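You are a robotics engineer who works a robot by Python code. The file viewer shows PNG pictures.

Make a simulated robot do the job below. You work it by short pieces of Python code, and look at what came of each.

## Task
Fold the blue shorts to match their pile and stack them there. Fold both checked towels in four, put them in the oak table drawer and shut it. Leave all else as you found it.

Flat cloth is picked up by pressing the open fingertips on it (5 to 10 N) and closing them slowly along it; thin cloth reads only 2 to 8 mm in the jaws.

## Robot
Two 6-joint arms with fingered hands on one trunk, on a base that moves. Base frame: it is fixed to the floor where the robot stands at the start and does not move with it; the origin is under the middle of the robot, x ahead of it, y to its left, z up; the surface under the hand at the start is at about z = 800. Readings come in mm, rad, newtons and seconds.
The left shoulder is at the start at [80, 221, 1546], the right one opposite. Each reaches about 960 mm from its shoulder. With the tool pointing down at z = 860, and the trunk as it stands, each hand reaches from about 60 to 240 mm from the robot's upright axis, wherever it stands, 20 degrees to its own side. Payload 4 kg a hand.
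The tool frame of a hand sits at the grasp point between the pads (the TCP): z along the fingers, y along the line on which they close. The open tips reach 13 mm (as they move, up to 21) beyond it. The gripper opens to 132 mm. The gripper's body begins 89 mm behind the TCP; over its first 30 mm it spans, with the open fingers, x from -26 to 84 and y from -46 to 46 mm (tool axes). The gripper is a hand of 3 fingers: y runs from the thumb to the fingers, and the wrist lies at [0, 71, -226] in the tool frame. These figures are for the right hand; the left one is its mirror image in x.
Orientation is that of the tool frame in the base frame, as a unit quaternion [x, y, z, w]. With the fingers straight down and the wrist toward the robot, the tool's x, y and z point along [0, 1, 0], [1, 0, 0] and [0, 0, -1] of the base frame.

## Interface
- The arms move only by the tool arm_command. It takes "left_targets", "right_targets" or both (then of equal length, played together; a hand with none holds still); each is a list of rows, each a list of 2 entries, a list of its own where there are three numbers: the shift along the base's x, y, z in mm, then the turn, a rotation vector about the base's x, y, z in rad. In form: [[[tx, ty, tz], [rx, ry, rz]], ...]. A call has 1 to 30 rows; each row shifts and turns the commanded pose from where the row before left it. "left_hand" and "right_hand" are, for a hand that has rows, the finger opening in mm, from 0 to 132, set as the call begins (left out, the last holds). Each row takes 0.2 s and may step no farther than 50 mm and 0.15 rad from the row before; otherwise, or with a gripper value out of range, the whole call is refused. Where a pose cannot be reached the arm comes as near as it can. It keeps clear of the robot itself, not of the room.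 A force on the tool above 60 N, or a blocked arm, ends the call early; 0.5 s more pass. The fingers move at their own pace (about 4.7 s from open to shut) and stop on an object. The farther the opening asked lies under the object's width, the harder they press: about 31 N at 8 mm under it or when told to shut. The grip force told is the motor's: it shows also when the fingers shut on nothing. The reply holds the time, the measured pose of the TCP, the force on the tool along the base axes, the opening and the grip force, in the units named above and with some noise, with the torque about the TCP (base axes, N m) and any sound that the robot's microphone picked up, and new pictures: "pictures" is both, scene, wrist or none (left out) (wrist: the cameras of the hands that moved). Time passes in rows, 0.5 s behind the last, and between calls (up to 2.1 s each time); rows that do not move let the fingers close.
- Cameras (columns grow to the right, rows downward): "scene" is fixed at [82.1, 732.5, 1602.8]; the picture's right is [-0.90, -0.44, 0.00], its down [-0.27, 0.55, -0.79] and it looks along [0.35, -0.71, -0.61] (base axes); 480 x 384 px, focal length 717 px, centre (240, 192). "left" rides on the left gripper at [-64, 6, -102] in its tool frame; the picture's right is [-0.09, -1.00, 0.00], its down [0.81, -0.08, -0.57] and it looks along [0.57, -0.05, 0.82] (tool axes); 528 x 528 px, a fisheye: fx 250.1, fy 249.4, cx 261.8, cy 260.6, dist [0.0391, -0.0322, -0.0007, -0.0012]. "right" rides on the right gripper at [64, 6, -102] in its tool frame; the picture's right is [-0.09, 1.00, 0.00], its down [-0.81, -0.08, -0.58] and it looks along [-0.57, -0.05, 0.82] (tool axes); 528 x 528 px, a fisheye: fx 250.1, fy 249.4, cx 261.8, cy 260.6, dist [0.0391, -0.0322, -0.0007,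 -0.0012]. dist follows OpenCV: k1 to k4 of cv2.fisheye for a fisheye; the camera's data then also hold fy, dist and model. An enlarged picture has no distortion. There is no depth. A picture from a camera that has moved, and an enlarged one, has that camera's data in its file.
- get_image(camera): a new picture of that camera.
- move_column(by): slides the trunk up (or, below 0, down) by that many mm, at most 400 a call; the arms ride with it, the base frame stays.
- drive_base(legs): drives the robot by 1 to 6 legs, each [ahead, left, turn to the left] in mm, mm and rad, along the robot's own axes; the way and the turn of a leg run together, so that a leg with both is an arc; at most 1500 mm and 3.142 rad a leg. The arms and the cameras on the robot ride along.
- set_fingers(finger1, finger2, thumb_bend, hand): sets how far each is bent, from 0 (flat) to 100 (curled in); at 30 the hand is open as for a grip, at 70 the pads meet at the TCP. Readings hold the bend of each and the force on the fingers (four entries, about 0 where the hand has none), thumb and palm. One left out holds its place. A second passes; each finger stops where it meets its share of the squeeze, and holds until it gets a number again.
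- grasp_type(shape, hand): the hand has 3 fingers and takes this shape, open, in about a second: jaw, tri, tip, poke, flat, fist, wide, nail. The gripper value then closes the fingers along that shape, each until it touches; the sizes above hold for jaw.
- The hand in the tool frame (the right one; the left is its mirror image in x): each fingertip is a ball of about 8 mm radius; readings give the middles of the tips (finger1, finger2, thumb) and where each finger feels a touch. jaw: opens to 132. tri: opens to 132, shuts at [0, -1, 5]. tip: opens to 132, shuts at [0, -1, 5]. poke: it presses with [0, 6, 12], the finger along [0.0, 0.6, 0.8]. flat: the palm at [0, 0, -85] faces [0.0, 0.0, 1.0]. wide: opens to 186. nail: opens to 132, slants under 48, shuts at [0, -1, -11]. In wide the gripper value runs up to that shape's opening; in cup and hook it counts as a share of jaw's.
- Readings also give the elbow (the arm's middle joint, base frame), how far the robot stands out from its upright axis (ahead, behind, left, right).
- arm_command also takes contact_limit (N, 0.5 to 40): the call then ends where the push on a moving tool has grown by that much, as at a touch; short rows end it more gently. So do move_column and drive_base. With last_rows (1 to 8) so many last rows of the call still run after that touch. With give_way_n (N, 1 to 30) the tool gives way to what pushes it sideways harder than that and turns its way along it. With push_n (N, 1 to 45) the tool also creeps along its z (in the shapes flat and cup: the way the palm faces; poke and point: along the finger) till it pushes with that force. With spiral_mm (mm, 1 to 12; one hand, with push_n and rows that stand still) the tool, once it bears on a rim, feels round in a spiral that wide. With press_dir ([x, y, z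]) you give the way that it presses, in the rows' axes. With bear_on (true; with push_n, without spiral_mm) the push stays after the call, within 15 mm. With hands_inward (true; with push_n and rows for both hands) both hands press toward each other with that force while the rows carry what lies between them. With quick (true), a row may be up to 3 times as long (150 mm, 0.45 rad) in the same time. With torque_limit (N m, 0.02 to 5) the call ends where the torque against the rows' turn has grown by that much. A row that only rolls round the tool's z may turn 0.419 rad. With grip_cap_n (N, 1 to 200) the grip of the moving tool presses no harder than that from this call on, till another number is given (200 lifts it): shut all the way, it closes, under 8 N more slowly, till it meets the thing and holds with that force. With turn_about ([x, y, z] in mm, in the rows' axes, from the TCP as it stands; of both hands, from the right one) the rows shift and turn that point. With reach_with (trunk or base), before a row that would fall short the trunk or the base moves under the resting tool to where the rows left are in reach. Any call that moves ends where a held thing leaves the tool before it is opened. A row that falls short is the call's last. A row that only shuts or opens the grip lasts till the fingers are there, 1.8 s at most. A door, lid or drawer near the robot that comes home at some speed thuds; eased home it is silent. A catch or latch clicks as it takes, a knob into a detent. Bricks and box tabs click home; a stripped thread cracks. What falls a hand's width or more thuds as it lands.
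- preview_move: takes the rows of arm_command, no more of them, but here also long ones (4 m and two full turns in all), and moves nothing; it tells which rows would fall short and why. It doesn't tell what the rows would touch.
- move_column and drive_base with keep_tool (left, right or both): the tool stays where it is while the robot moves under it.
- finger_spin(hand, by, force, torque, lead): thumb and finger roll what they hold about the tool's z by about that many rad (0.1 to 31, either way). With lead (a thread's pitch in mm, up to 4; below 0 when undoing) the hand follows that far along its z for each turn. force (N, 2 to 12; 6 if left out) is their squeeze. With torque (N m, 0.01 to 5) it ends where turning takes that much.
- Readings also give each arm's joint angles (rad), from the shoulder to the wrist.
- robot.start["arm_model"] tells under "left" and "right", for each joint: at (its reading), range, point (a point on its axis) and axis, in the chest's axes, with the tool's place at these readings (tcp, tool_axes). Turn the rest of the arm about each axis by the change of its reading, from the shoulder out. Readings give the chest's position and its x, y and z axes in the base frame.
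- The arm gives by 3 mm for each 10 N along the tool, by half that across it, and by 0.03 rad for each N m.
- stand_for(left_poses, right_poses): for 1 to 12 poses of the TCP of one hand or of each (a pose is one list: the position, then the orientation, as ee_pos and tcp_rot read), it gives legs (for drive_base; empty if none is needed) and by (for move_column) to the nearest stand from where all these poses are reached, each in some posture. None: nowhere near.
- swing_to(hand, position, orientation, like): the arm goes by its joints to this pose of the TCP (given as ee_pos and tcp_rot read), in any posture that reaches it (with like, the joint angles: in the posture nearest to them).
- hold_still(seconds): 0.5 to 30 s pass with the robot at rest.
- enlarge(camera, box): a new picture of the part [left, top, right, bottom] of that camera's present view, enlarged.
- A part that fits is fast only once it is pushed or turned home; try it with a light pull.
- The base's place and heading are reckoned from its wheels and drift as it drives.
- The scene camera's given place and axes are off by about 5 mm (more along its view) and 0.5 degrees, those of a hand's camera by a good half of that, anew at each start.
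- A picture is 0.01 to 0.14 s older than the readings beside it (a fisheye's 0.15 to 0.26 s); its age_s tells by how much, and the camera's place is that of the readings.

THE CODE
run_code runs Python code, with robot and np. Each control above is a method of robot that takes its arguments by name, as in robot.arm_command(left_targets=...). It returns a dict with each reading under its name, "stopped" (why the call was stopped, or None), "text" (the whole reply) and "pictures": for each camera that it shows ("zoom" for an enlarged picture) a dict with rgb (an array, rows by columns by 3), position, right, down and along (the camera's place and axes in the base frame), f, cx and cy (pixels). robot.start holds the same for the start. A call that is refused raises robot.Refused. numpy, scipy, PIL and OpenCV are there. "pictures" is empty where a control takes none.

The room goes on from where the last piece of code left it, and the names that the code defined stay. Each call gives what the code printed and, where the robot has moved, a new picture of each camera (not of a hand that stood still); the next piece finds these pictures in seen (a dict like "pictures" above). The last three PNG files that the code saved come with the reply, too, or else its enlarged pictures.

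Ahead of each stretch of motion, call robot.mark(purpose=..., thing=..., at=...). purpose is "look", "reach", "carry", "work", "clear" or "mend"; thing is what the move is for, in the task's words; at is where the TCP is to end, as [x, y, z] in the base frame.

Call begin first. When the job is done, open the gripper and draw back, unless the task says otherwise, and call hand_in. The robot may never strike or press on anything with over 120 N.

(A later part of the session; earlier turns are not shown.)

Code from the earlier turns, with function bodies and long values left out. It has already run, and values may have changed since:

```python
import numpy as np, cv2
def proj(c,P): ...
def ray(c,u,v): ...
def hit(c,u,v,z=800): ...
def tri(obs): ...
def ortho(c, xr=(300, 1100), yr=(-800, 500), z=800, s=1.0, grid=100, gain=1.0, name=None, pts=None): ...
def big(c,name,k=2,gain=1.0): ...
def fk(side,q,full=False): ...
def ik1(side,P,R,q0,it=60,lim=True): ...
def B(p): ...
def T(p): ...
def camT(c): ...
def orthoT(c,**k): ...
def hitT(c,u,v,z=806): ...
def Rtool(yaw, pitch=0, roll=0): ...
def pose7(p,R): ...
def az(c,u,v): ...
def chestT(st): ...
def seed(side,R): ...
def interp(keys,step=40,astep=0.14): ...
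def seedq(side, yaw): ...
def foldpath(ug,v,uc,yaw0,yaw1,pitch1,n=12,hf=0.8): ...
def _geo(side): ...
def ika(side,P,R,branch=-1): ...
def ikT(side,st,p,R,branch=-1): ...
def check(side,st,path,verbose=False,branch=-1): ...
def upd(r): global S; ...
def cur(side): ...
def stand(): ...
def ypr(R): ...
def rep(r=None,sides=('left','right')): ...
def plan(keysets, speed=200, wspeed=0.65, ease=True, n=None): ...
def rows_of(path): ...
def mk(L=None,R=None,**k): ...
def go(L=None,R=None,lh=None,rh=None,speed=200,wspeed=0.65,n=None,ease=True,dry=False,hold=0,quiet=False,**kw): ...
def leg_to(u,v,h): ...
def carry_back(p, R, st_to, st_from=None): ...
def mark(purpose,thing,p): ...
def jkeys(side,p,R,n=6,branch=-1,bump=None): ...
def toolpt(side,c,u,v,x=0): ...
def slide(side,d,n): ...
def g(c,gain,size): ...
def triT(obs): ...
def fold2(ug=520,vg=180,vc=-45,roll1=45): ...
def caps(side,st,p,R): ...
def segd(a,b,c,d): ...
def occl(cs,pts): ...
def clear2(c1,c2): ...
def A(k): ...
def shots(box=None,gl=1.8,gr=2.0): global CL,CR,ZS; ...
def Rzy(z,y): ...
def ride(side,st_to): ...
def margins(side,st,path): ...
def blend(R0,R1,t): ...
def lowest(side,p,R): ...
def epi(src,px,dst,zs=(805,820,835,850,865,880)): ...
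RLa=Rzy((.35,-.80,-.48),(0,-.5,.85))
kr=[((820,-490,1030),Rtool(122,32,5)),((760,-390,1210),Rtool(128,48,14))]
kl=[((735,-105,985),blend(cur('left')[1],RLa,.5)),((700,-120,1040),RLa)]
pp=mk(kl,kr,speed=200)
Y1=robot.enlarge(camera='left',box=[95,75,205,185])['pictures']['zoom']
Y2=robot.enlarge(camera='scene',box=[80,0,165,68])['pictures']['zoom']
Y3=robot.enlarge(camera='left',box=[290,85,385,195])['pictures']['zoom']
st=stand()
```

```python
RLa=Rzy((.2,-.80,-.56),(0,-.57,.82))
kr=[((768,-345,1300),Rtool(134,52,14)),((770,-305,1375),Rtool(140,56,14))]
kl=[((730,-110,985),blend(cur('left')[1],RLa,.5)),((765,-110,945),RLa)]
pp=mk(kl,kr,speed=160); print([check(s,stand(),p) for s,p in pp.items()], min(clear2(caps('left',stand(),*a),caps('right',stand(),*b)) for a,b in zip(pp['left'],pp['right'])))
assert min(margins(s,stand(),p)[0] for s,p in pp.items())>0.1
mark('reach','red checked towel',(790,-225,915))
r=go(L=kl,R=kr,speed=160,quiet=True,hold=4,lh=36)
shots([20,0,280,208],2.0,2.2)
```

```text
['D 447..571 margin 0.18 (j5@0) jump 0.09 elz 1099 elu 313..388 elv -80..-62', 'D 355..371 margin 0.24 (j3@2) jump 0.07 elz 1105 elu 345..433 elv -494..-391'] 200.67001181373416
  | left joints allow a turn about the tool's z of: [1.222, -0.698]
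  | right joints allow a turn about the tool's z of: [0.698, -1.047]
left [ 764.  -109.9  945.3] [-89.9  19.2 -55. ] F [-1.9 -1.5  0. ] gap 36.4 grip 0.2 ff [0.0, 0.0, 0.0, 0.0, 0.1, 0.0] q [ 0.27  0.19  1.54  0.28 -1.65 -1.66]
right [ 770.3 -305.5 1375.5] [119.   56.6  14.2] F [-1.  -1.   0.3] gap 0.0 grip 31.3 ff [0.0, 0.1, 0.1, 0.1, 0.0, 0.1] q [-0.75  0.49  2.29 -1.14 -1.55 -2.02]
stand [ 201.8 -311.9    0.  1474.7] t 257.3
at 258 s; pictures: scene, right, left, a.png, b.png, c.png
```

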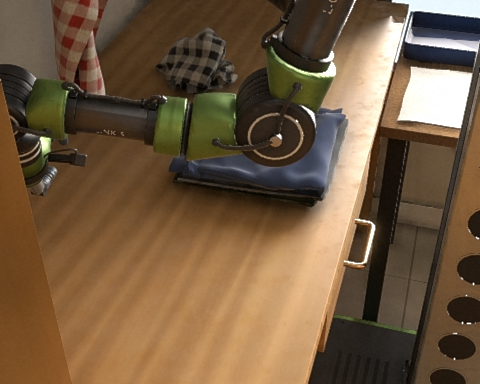

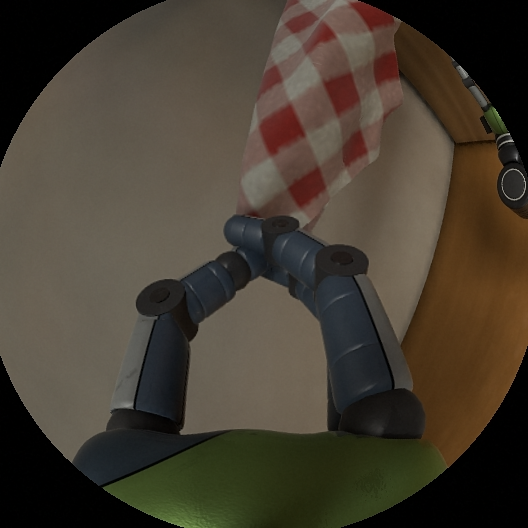

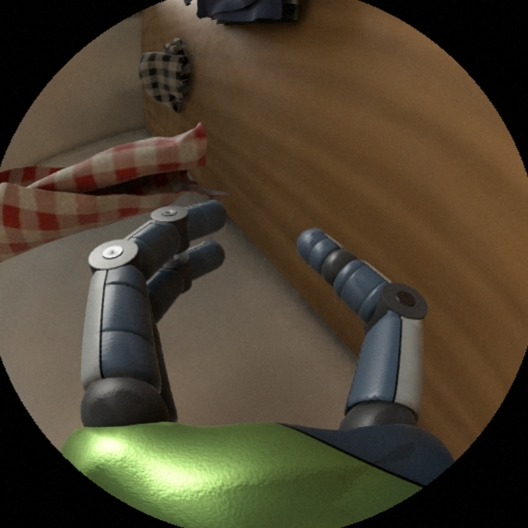

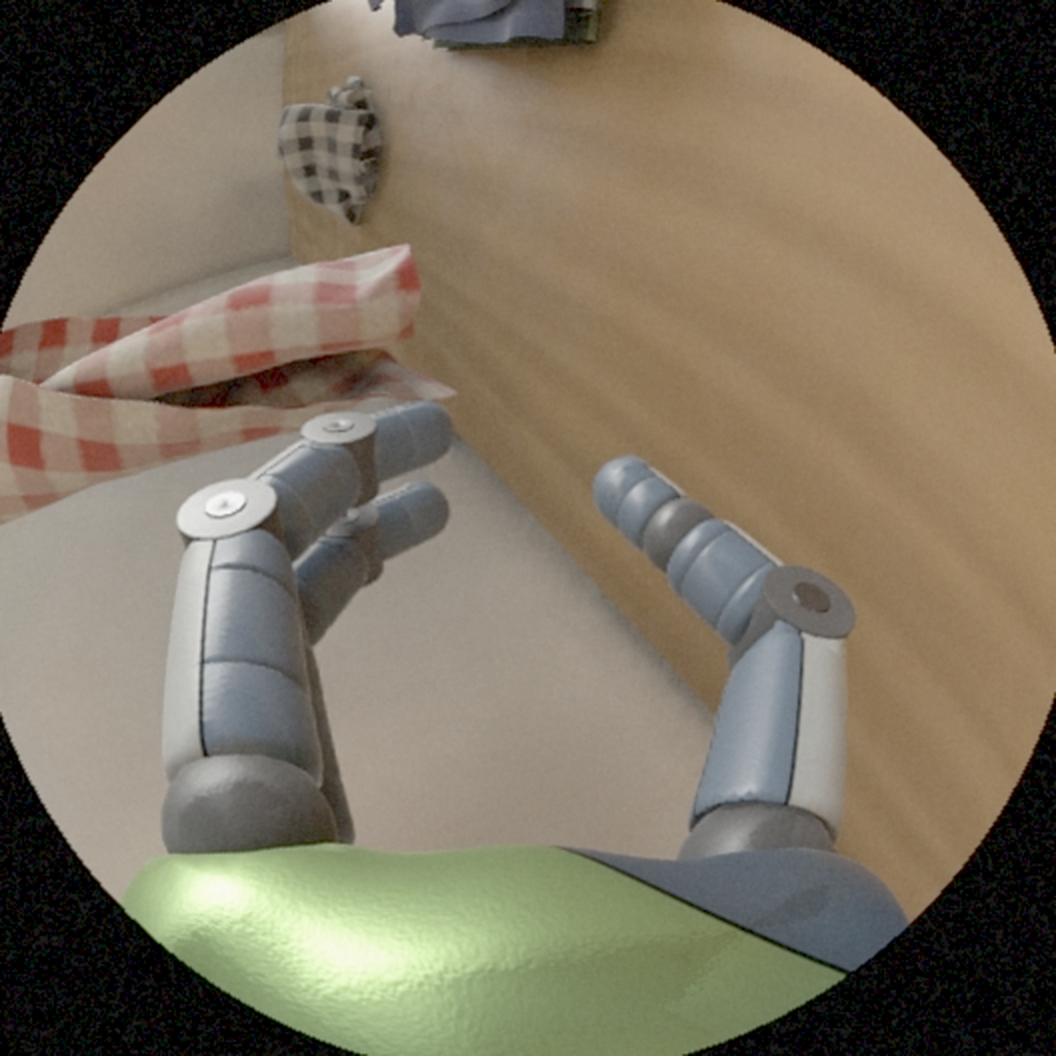

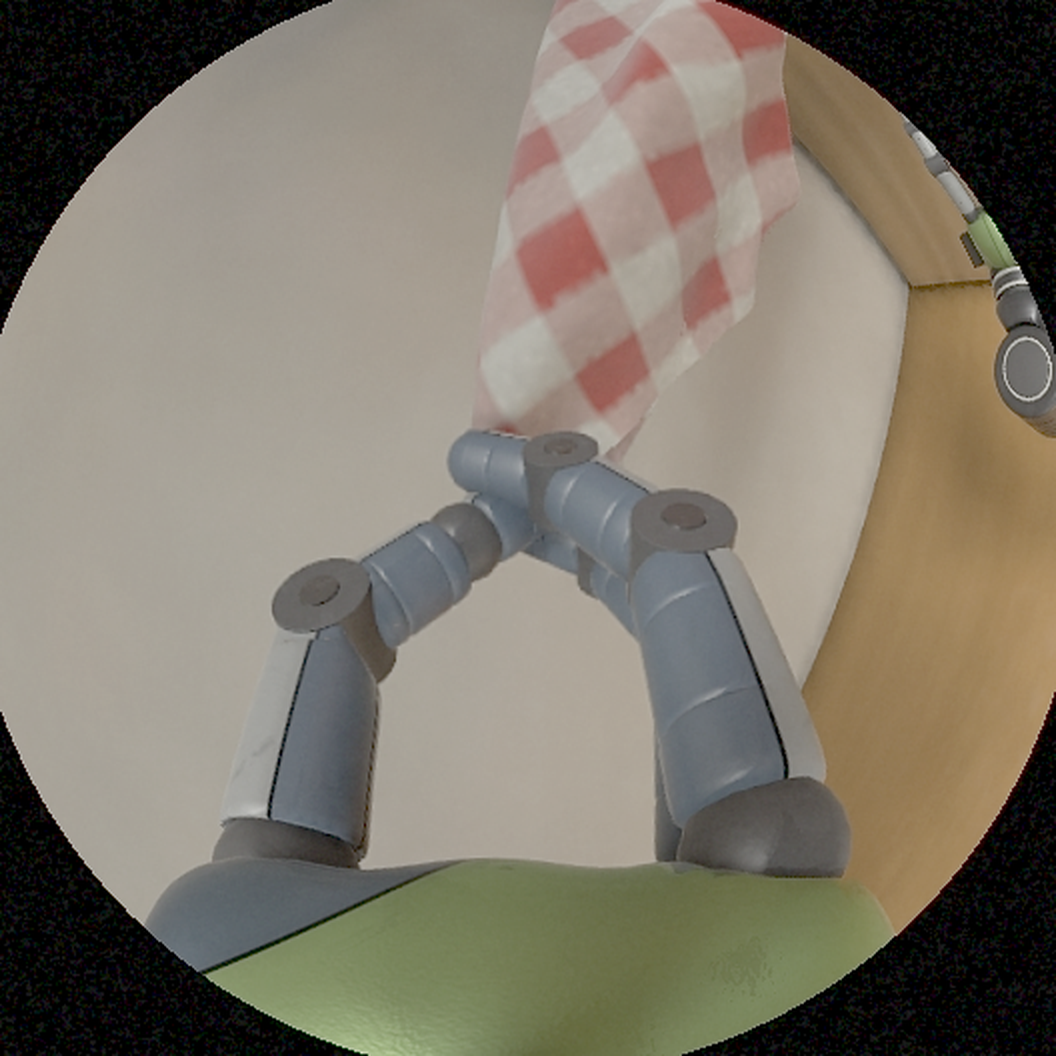

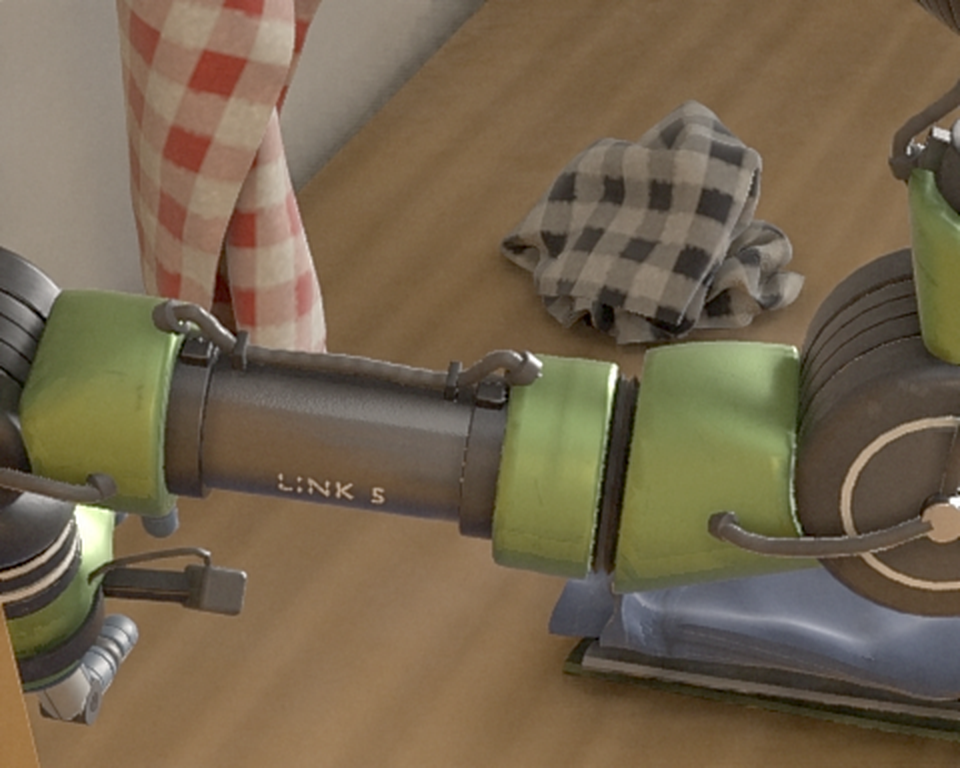

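```python
Y1=robot.enlarge(camera='left',box=[120,105,245,230])['pictures']['zoom']; big(Y1,'a.png',2,2.1)
c=T(Y1['position']); print('cam',c.round())
for nm,px in (('b1',(457,394)),('b2',(409,244))):
    o,d=ray(CL,px[0]/2,px[1]/2) if isinstance(ray(CL,px[0]/2,px[1]/2),tuple) else (CL['position'],ray(CL,px[0]/2,px[1]/2))
    d=T(d); print(nm,d.round(3),[(c+d*(v-c[1])/d[1]).round() for v in (-230,-260,-290,-320)])
Y2=robot.enlarge(camera='right',box=[330,0,528,200])['pictures']['zoom']; big(Y2,'b.png',2,2.1)
```

```text
cam [ 681.  -40. 1000.]
b1 [ 0.533 -0.745 -0.402] [array([ 816., -230.,  898.]), array([ 838., -260.,  882.]), array([ 859., -290.,  866.]), array([ 881., -320.,  849.])]
b2 [ 0.262 -0.891 -0.37 ] [array([ 736., -230.,  922.]), array([ 745., -260.,  909.]), array([ 754., -290.,  897.]), array([ 763., -320.,  884.])]
at 262 s; pictures: a.png, b.png
```

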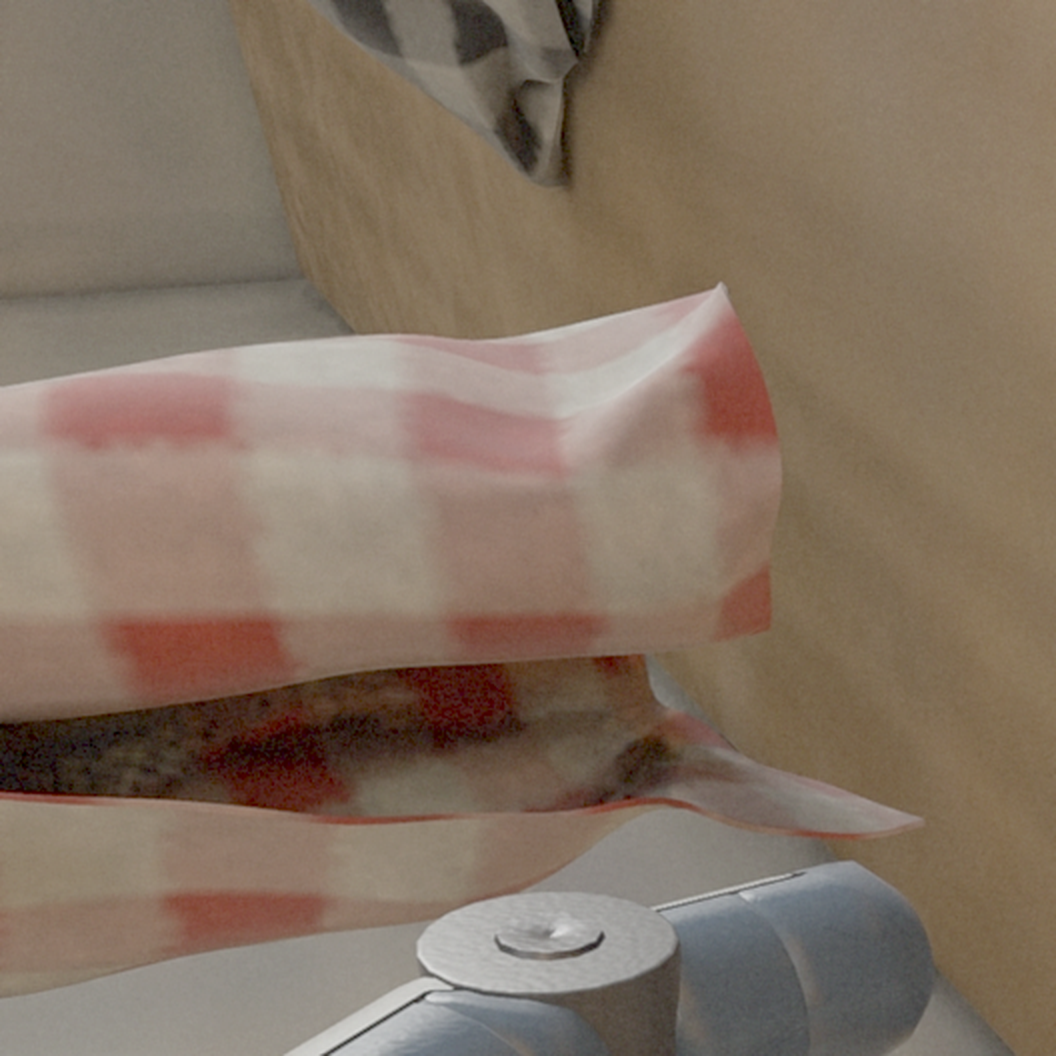

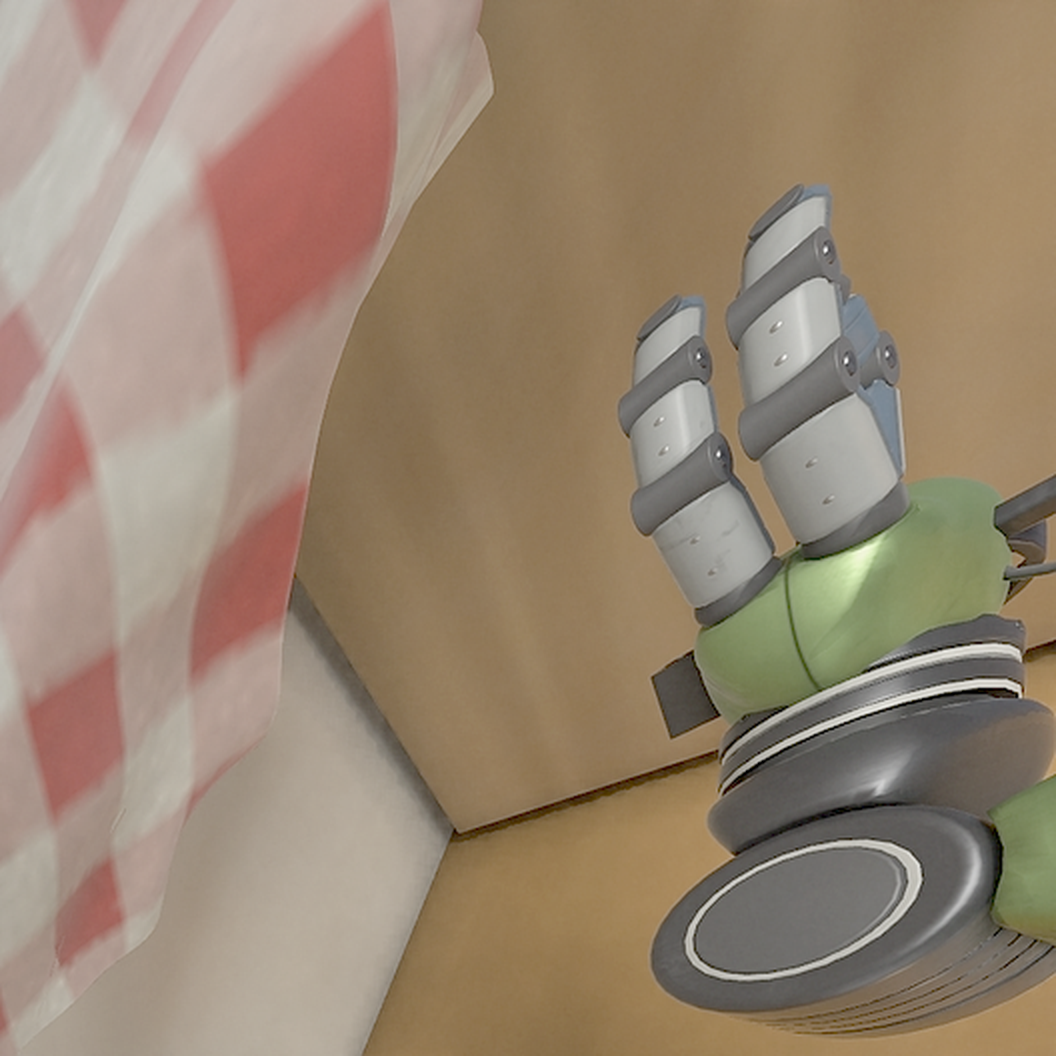

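```python
RLb=Rzy((.5,-.7,-.5),(-.81,-.58,0))
kl=[((787,-188,928),RLb)]
pp=mk(kl,None,speed=150); print(check('left',stand(),pp['left']),check('left',stand(),A([((830,-250,895),RLb)])))
assert margins('left',stand(),pp['left'])[0]>0.1
r=go(L=kl,speed=150,quiet=True,hold=1)
shots([20,0,280,208],2.0,2.2)
```

```text
D 531..571 margin 0.37 (j5@0) jump 0.17 elz 1097 elu 277..388 elv -92..-62 D 601..601 margin 0.76 (j6@0) jump 0.00 elz 1101 elu 329..329 elv -97..-97
  | left joints allow a turn about the tool's z of: [0.0, -5.76]
left [ 788.  -188.   928.4] [-144.4   45.2  -54.6] F [-2.1 -0.9 -0.1] gap 36.4 grip 0.0 ff [0.1, 0.0, 0.0, 0.1, 0.0, 0.0] q [ 0.06 -0.12  1.63  0.59 -0.41 -2.57]
stand [ 201.8 -311.9    0.  1474.7] t 266.4
at 266 s; pictures: scene, left, a.png, b.png, c.png
```

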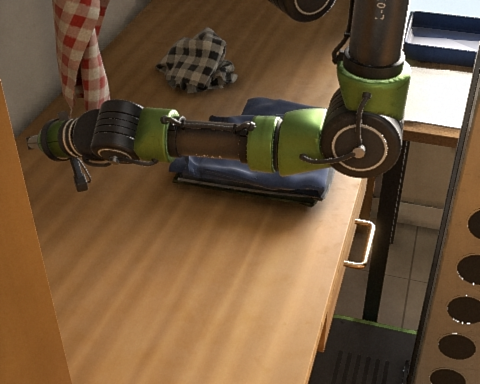

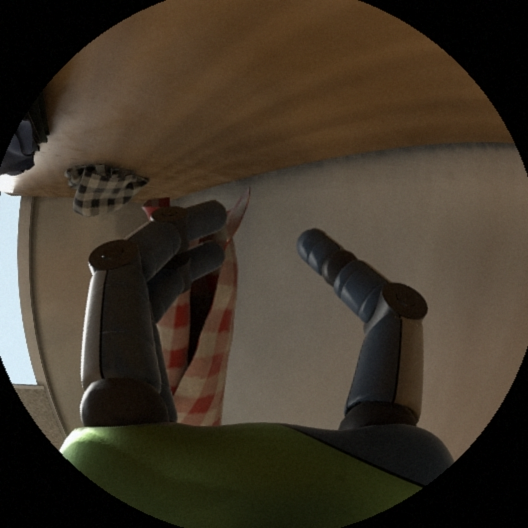

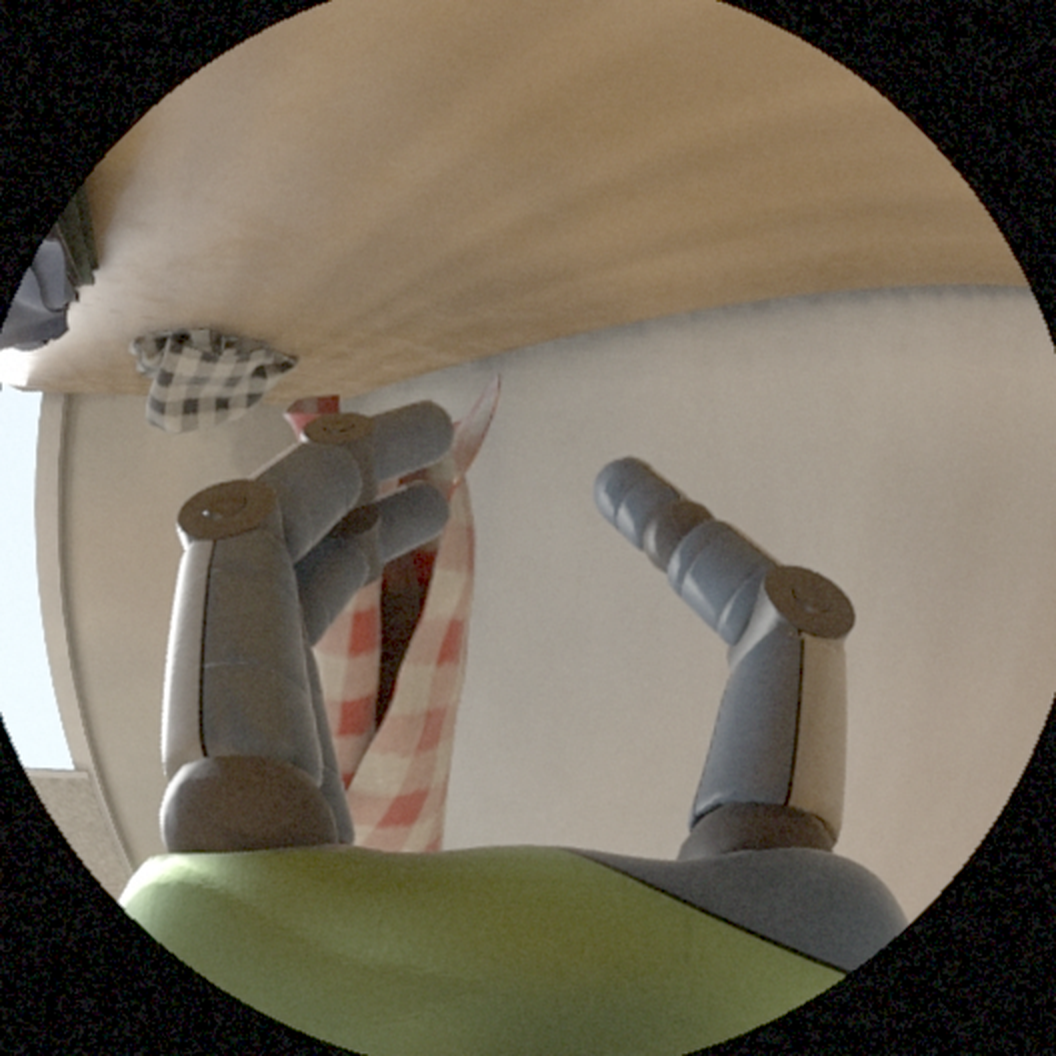

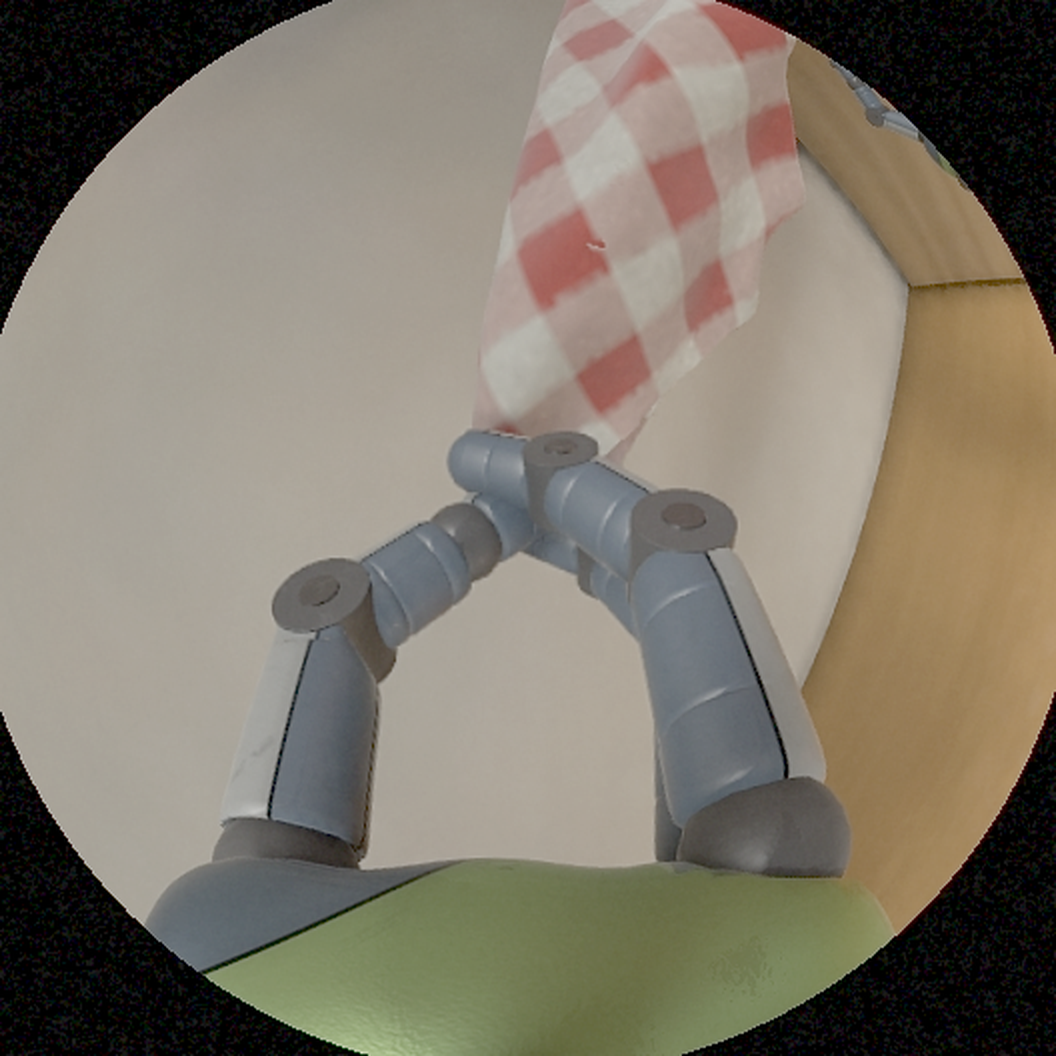

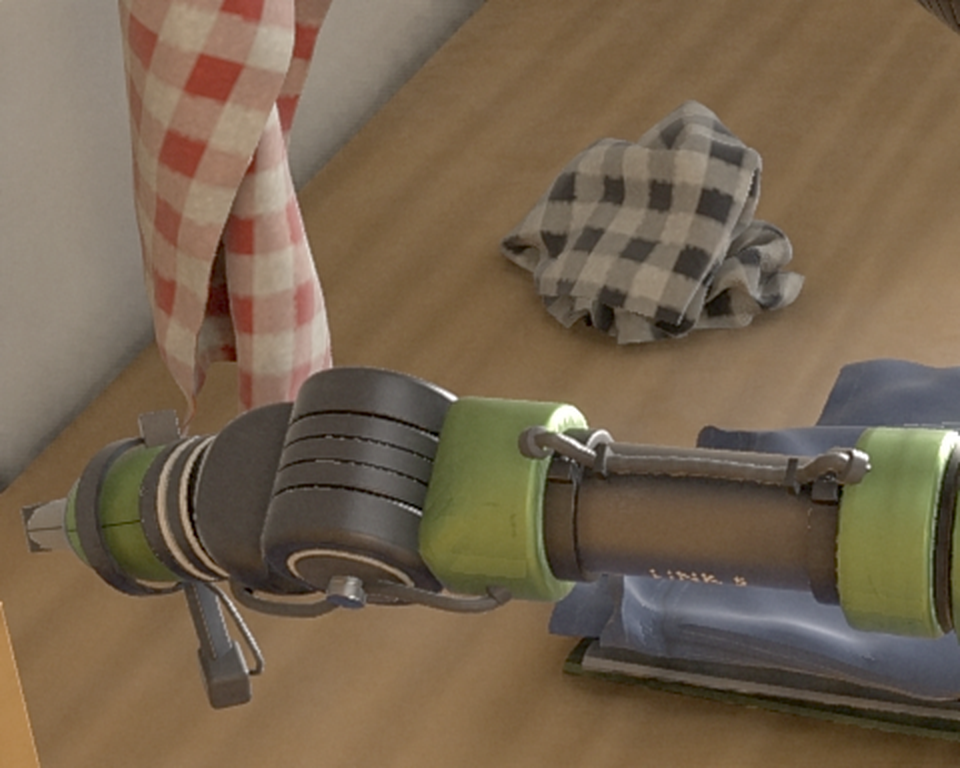

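```python
Y3=robot.enlarge(camera='left',box=[195,170,295,270])['pictures']['zoom']; big(Y3,'a.png',2,2.3)
print('b1',triT([(Y1,923/2,822/2),(CL,500/2,374/2)]))
print('kink',triT([(Y1,660/2,800/2),(CL,455/2,487/2)]),triT([(Y1,660/2,800/2),(ZS,195/2,398/2)]))
```

```text
b1 (array([ 837.2, -270.1,  879.5]), array([1.7, 1.7]))
kink (array([ 817.2, -265.7,  930. ]), array([2., 2.])) (array([ 829.2, -290.2,  923.2]), array([4.6, 4.6]))
at 266 s; pictures: a.png
```

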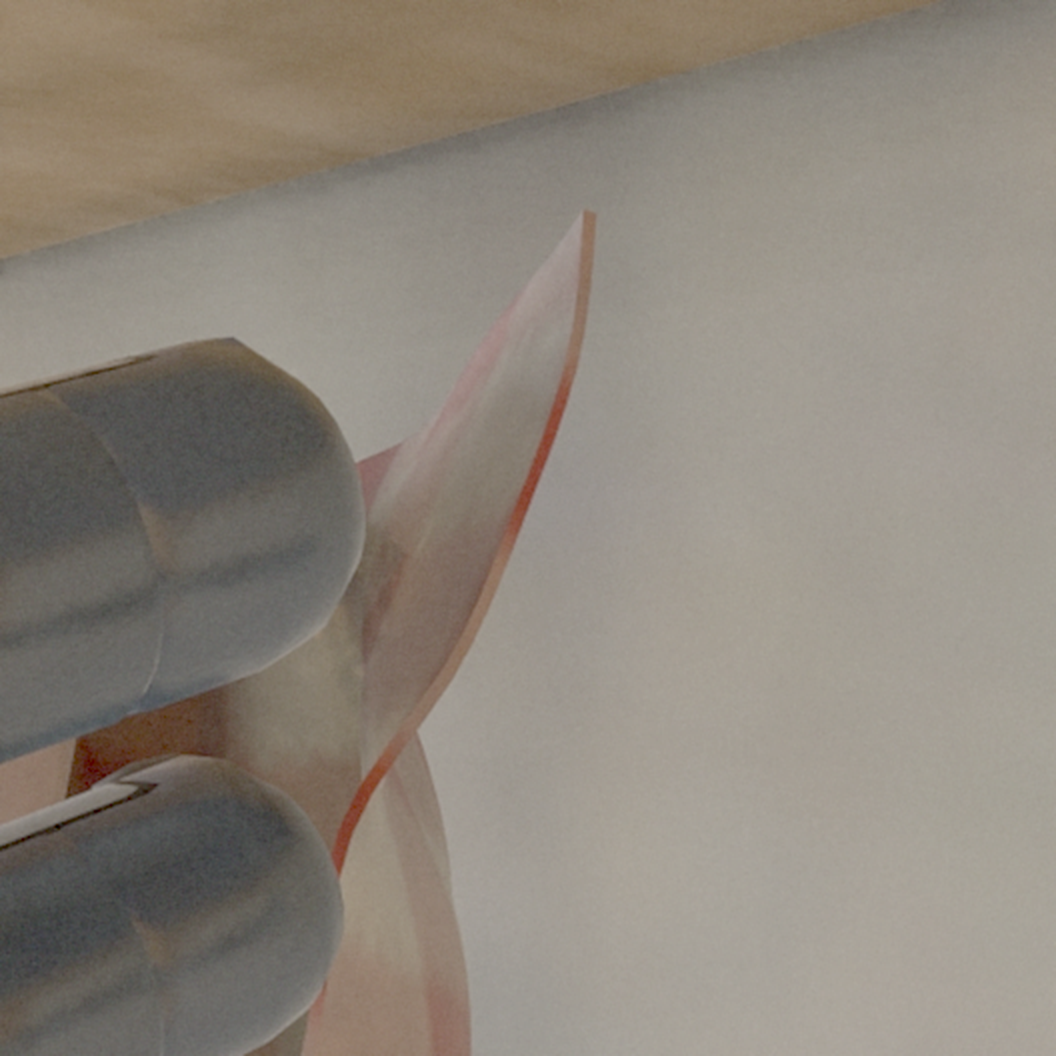

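```python
mark('reach','red checked towel',(834,-277,906))
r=go(L=[((815,-248,918),None),((834,-277,906),None)],speed=130,quiet=True)
Ya=robot.enlarge(camera='left',box=[180,160,350,330])['pictures']['zoom']; big(Ya,'a.png',2,2.3)
```

```text
| left joints allow a turn about the tool's z of: [0.0, -5.76]
left [ 833.7 -277.   905.9] [-144.4   45.2  -54.6] F [-2.7 -0.6  0.1] gap 36.4 grip 0.0 ff [0.0, 0.0, 0.0, 0.1, 0.0, 0.0] q [-0.18  0.03  1.41 -0.   -0.26 -1.93]
stand [ 201.8 -311.9    0.  1474.7] t 267.9
at 268 s; pictures: scene, left, a.png
```

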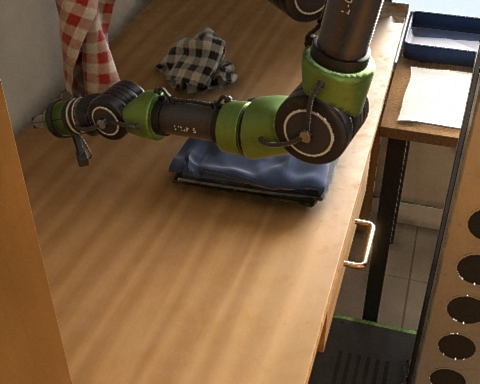

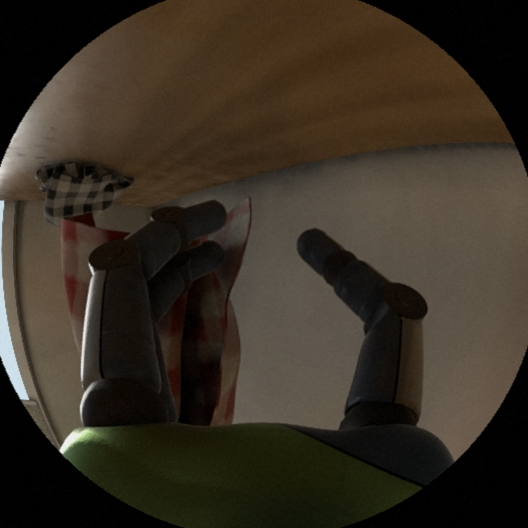

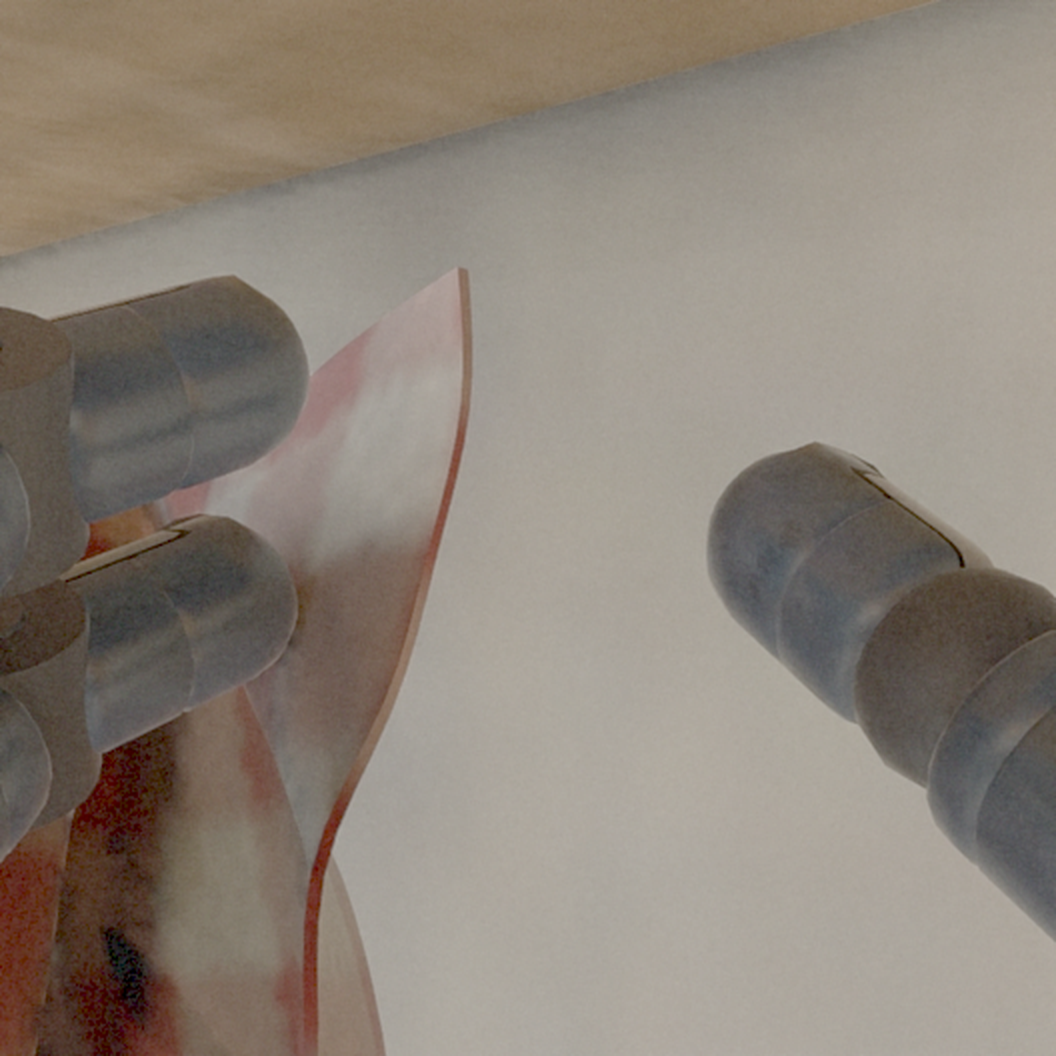

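```python
def pj(c,p): return np.round(np.array(proj(c,B(p))[0])*2)
print('expected',pj(Ya,(837.2,-270.1,879.5)),'f',Ya['f'],Y3['f'],Y1['f'])
print('cam',T(Ya['position']).round(),T(Y3['position']).round())
def rayT(c,x,y):
    o=ray(c,x/2,y/2); d=o[1] if isinstance(o,tuple) else o
    return T(c['position']),T(d)/np.linalg.norm(d)
def angd(c,a,b): return np.arccos(rayT(c,*a)[1]@rayT(c,*b)[1])
print('edge corner->red end: before',angd(Y3,(588,213),(512,535)),np.linalg.norm(T(Y3['position'])-[837,-270,880]),'now',angd(Ya,(463,268),(428,590)))
Yb=robot.enlarge(camera='scene',box=[30,40,150,136])['pictures']['zoom']; big(Yb,'b.png',2,1.9)
Yc=robot.enlarge(camera='left',box=[180,160,350,330])['pictures']['zoom']; big(Yc,'a.png',2,2.3)
```

```text
expected [611. 246.] f 710.4 1240.1 763.3
cam [ 758. -181.  901.] [713. -92. 924.]
edge corner->red end: before 0.12655545193021459 221.39180397967027 now 0.22251493538477124
at 271 s; pictures: b.png, a.png
```

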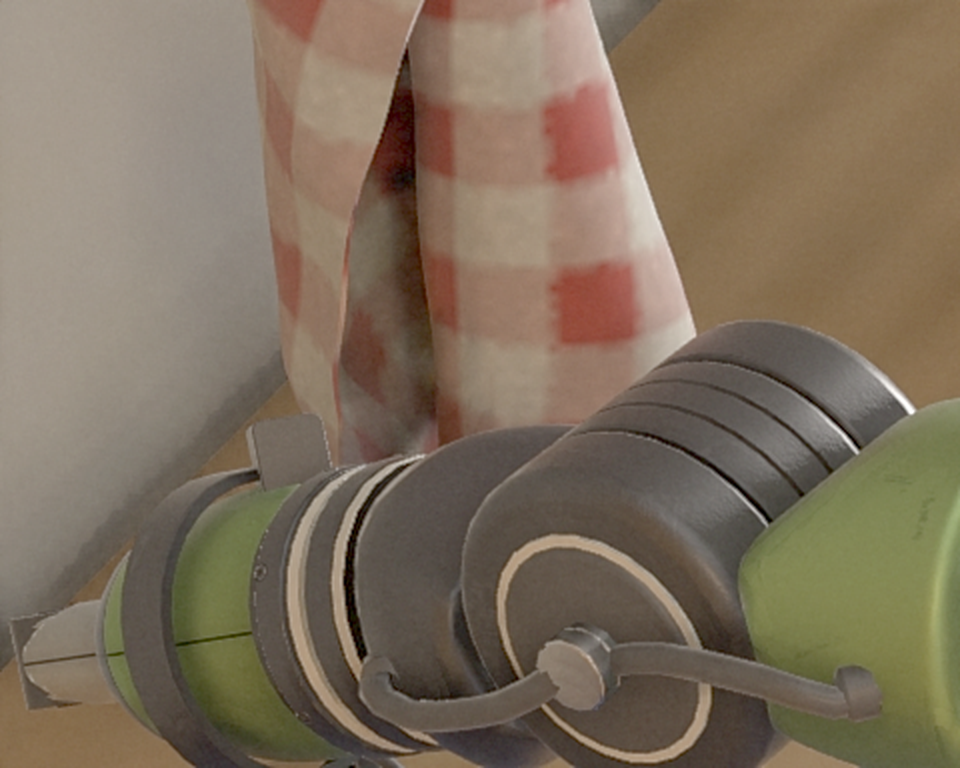

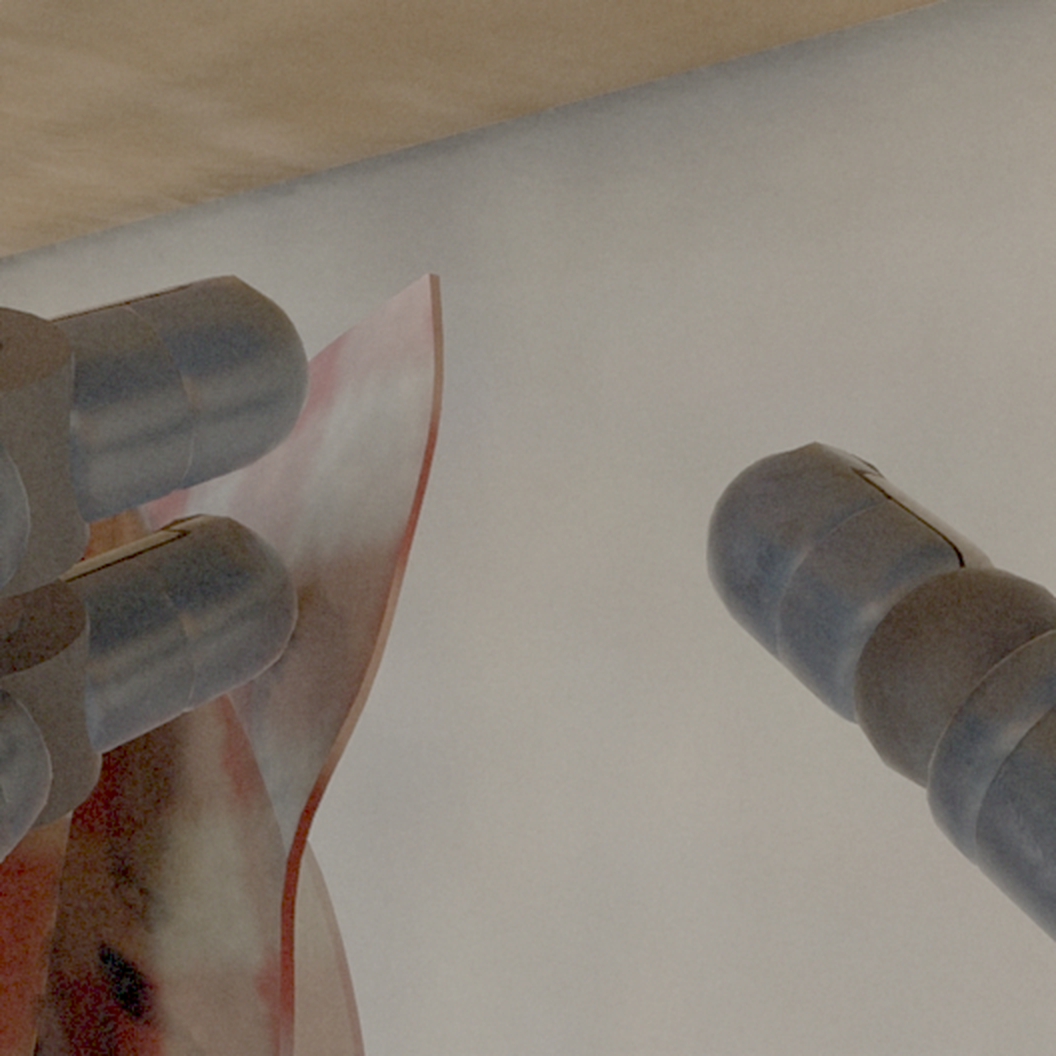

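```python
o,d=rayT(Yc,435,274); pc=o+126*d; o,d=rayT(Yc,408,540); pe=o+126*d
p,R=cur('left'); print(pc.round(),pe.round(),'tool',(R.T@(pc-p)).round(),(R.T@(pe-p)).round())
dirh=np.array([d[0],d[1],0]); dirh/=np.linalg.norm(dirh)
tgt=pe+13*dirh-5*R[:,2]+np.array([0,0,2.])-4*R[:,1]; print(tgt.round())
r=go(L=[(tgt,None)],lh=0,n=2,hold=6,quiet=True)
Ya=robot.enlarge(camera='left',box=[180,160,350,330])['pictures']['zoom']; big(Ya,'a.png',2,2.3)
```

```text
[ 829. -283.  882.] [ 830. -285.  905.] tool [-19.   7.  14.] [1. 8. 4.]
[ 838. -290.  909.]
  | left joints allow a turn about the tool's z of: [0.0, -5.76]
left [ 838.  -289.8  909. ] [-144.4   45.2  -54.6] F [-1.8 -0.6 -0.4] gap 0.0 grip 21.2 ff [0.0, 0.0, 0.1, 0.0, 0.0, 0.1] q [-0.21  0.05  1.4  -0.11 -0.27 -1.82]
stand [ 201.8 -311.9    0.  1474.7] t 272.9
at 273 s; pictures: scene, left, a.png
```

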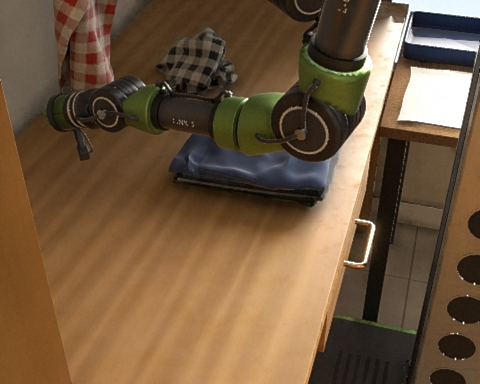

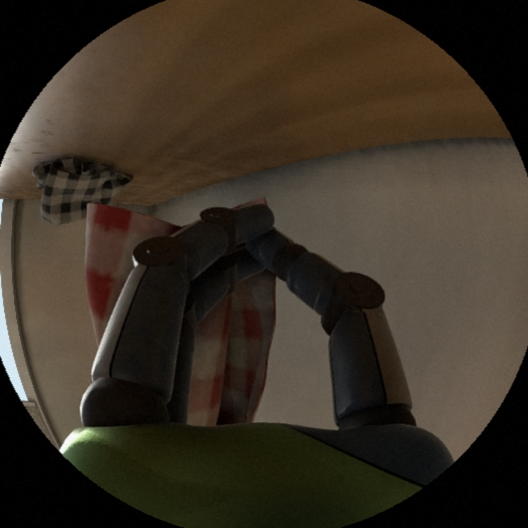

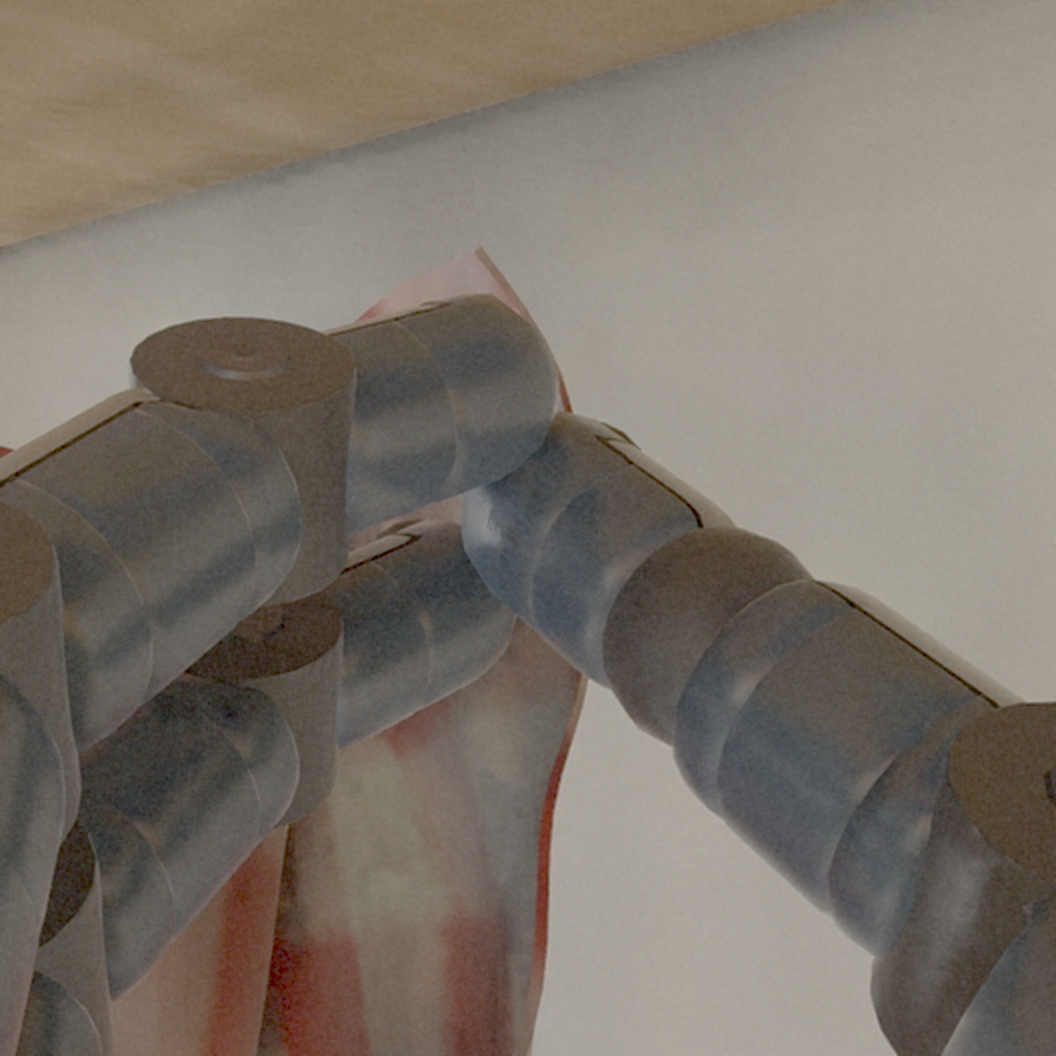

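```python
RLc=Rzy((.03,-.88,-.47),(-1,0,0))
kl=[((826,-255,915),blend(cur('left')[1],RLc,.35)),((828,-222,922),RLc)]
pp=mk(kl,None,speed=120); print(check('left',stand(),pp['left']),np.round(margins('left',stand(),pp['left']),2),check('left',stand(),A([((832,-278,900),RLc)])))
assert margins('left',stand(),pp['left'])[0]>0.1
mark('mend','red checked towel',(828,-222,922))
r=go(L=kl,lh=32,speed=120,quiet=True,hold=3)
shots([20,0,280,208],2.2,2.2)
```

```text
D 598..652 margin -0.09 (j6@3) jump 6.12 elz 1102 elu 337..424 elv -104..-71 [-0.09  6.12  0.27] D 667..667 margin 0.21 (j6@0) jump 0.00 elz 1130 elu 434..434 elv -88..-88
Traceback (most recent call last):
  File "code138", line 4, in <module>
    assert margins('left',stand(),pp['left'])[0]>0.1
           ^^^^^^^^^^^^^^^^^^^^^^^^^^^^^^^^^^^^^^^^^
AssertionError
at 273 s; pictures: none, as the robot has not moved
```

```python
for z,y in [((.03,-.88,-.47),(-1,0,0)),((.1,-.82,-.56),(-1,-.1,0)),((.1,-.8,-.6),(-.97,-.25,.15)),((.12,-.85,-.5),(-.97,-.25,.2))]:
  R1=Rzy(z,y)
  for t1,p1,p2 in [(.35,(826,-255,915),(828,-222,922)),(.7,(826,-258,915),(828,-232,922)),(0.0,(820,-262,925),(826,-230,925))]:
    kl=[(p1,blend(cur('left')[1],R1,t1)),(p2,R1)]; pp=mk(kl,None,speed=120)
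    print(z,t1,np.round(margins('left',stand(),pp['left']),2),np.round(margins('left',stand(),A([((832,-278,900),R1)])),2))
```

```text
(0.03, -0.88, -0.47) 0.35 [-0.09  6.12  0.27] [0.21 0.   0.77]
(0.03, -0.88, -0.47) 0.7 [-0.05  6.1   0.27] [0.21 0.   0.77]
(0.03, -0.88, -0.47) 0.0 [-0.08  6.13  0.27] [0.21 0.   0.77]
(0.1, -0.82, -0.56) 0.35 [-0.08  6.16  0.27] [-0.02  0.    0.67]
(0.1, -0.82, -0.56) 0.7 [-0.12  6.1   0.27] [-0.02  0.    0.67]
(0.1, -0.82, -0.56) 0.0 [-0.11  6.14  0.27] [-0.02  0.    0.67]
(0.1, -0.8, -0.6) 0.35 [0.13 0.35 0.27] [0.19 0.   0.69]
(0.1, -0.8, -0.6) 0.7 [0.16 0.36 0.27] [0.19 0.   0.69]
(0.1, -0.8, -0.6) 0.0 [0.16 0.4  0.27] [0.19 0.   0.69]
(0.12, -0.85, -0.5) 0.35 [0.1  0.37 0.27] [0.13 0.   0.67]
(0.12, -0.85, -0.5) 0.7 [0.12 0.38 0.27] [0.13 0.   0.67]
(0.12, -0.85, -0.5) 0.0 [0.13 0.42 0.27] [0.13 0.   0.67]
at 273 s; pictures: none, as the robot has not moved
```

```python
RLc=Rzy((.1,-.8,-.6),(-.97,-.25,.15))
kl=[((826,-258,915),blend(cur('left')[1],RLc,.7)),((826,-228,922),RLc)]
mark('mend','red checked towel',(826,-228,922))
r=go(L=kl,lh=30,speed=120,quiet=True,hold=4)
Yd=robot.enlarge(camera='left',box=[120,130,340,350])['pictures']['zoom']; big(Yd,'a.png',2,2.3)
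Ye=robot.enlarge(camera='scene',box=[30,40,150,136])['pictures']['zoom']; big(Ye,'b.png',2,1.9)
print(pj(Yd,(837,-270,880)),pj(Ye,(837,-270,880)))
```

```text
| left joints allow a turn about the tool's z of: [0.0, -2.793]
left [ 826.1 -228.3  922. ] [-166.3    9.4  -53.3] F [-1.4 -2.4  0.1] gap 28.9 grip 0.0 ff [0.0, 0.0, 0.0, 0.0, 0.0, 0.0] q [ 0.05  0.2   1.35  0.75 -0.82 -2.85]
stand [ 201.8 -311.9    0.  1474.7] t 275.6
[748. 372.] [277. 744.]
at 277 s; pictures: scene, left, a.png, b.png
```

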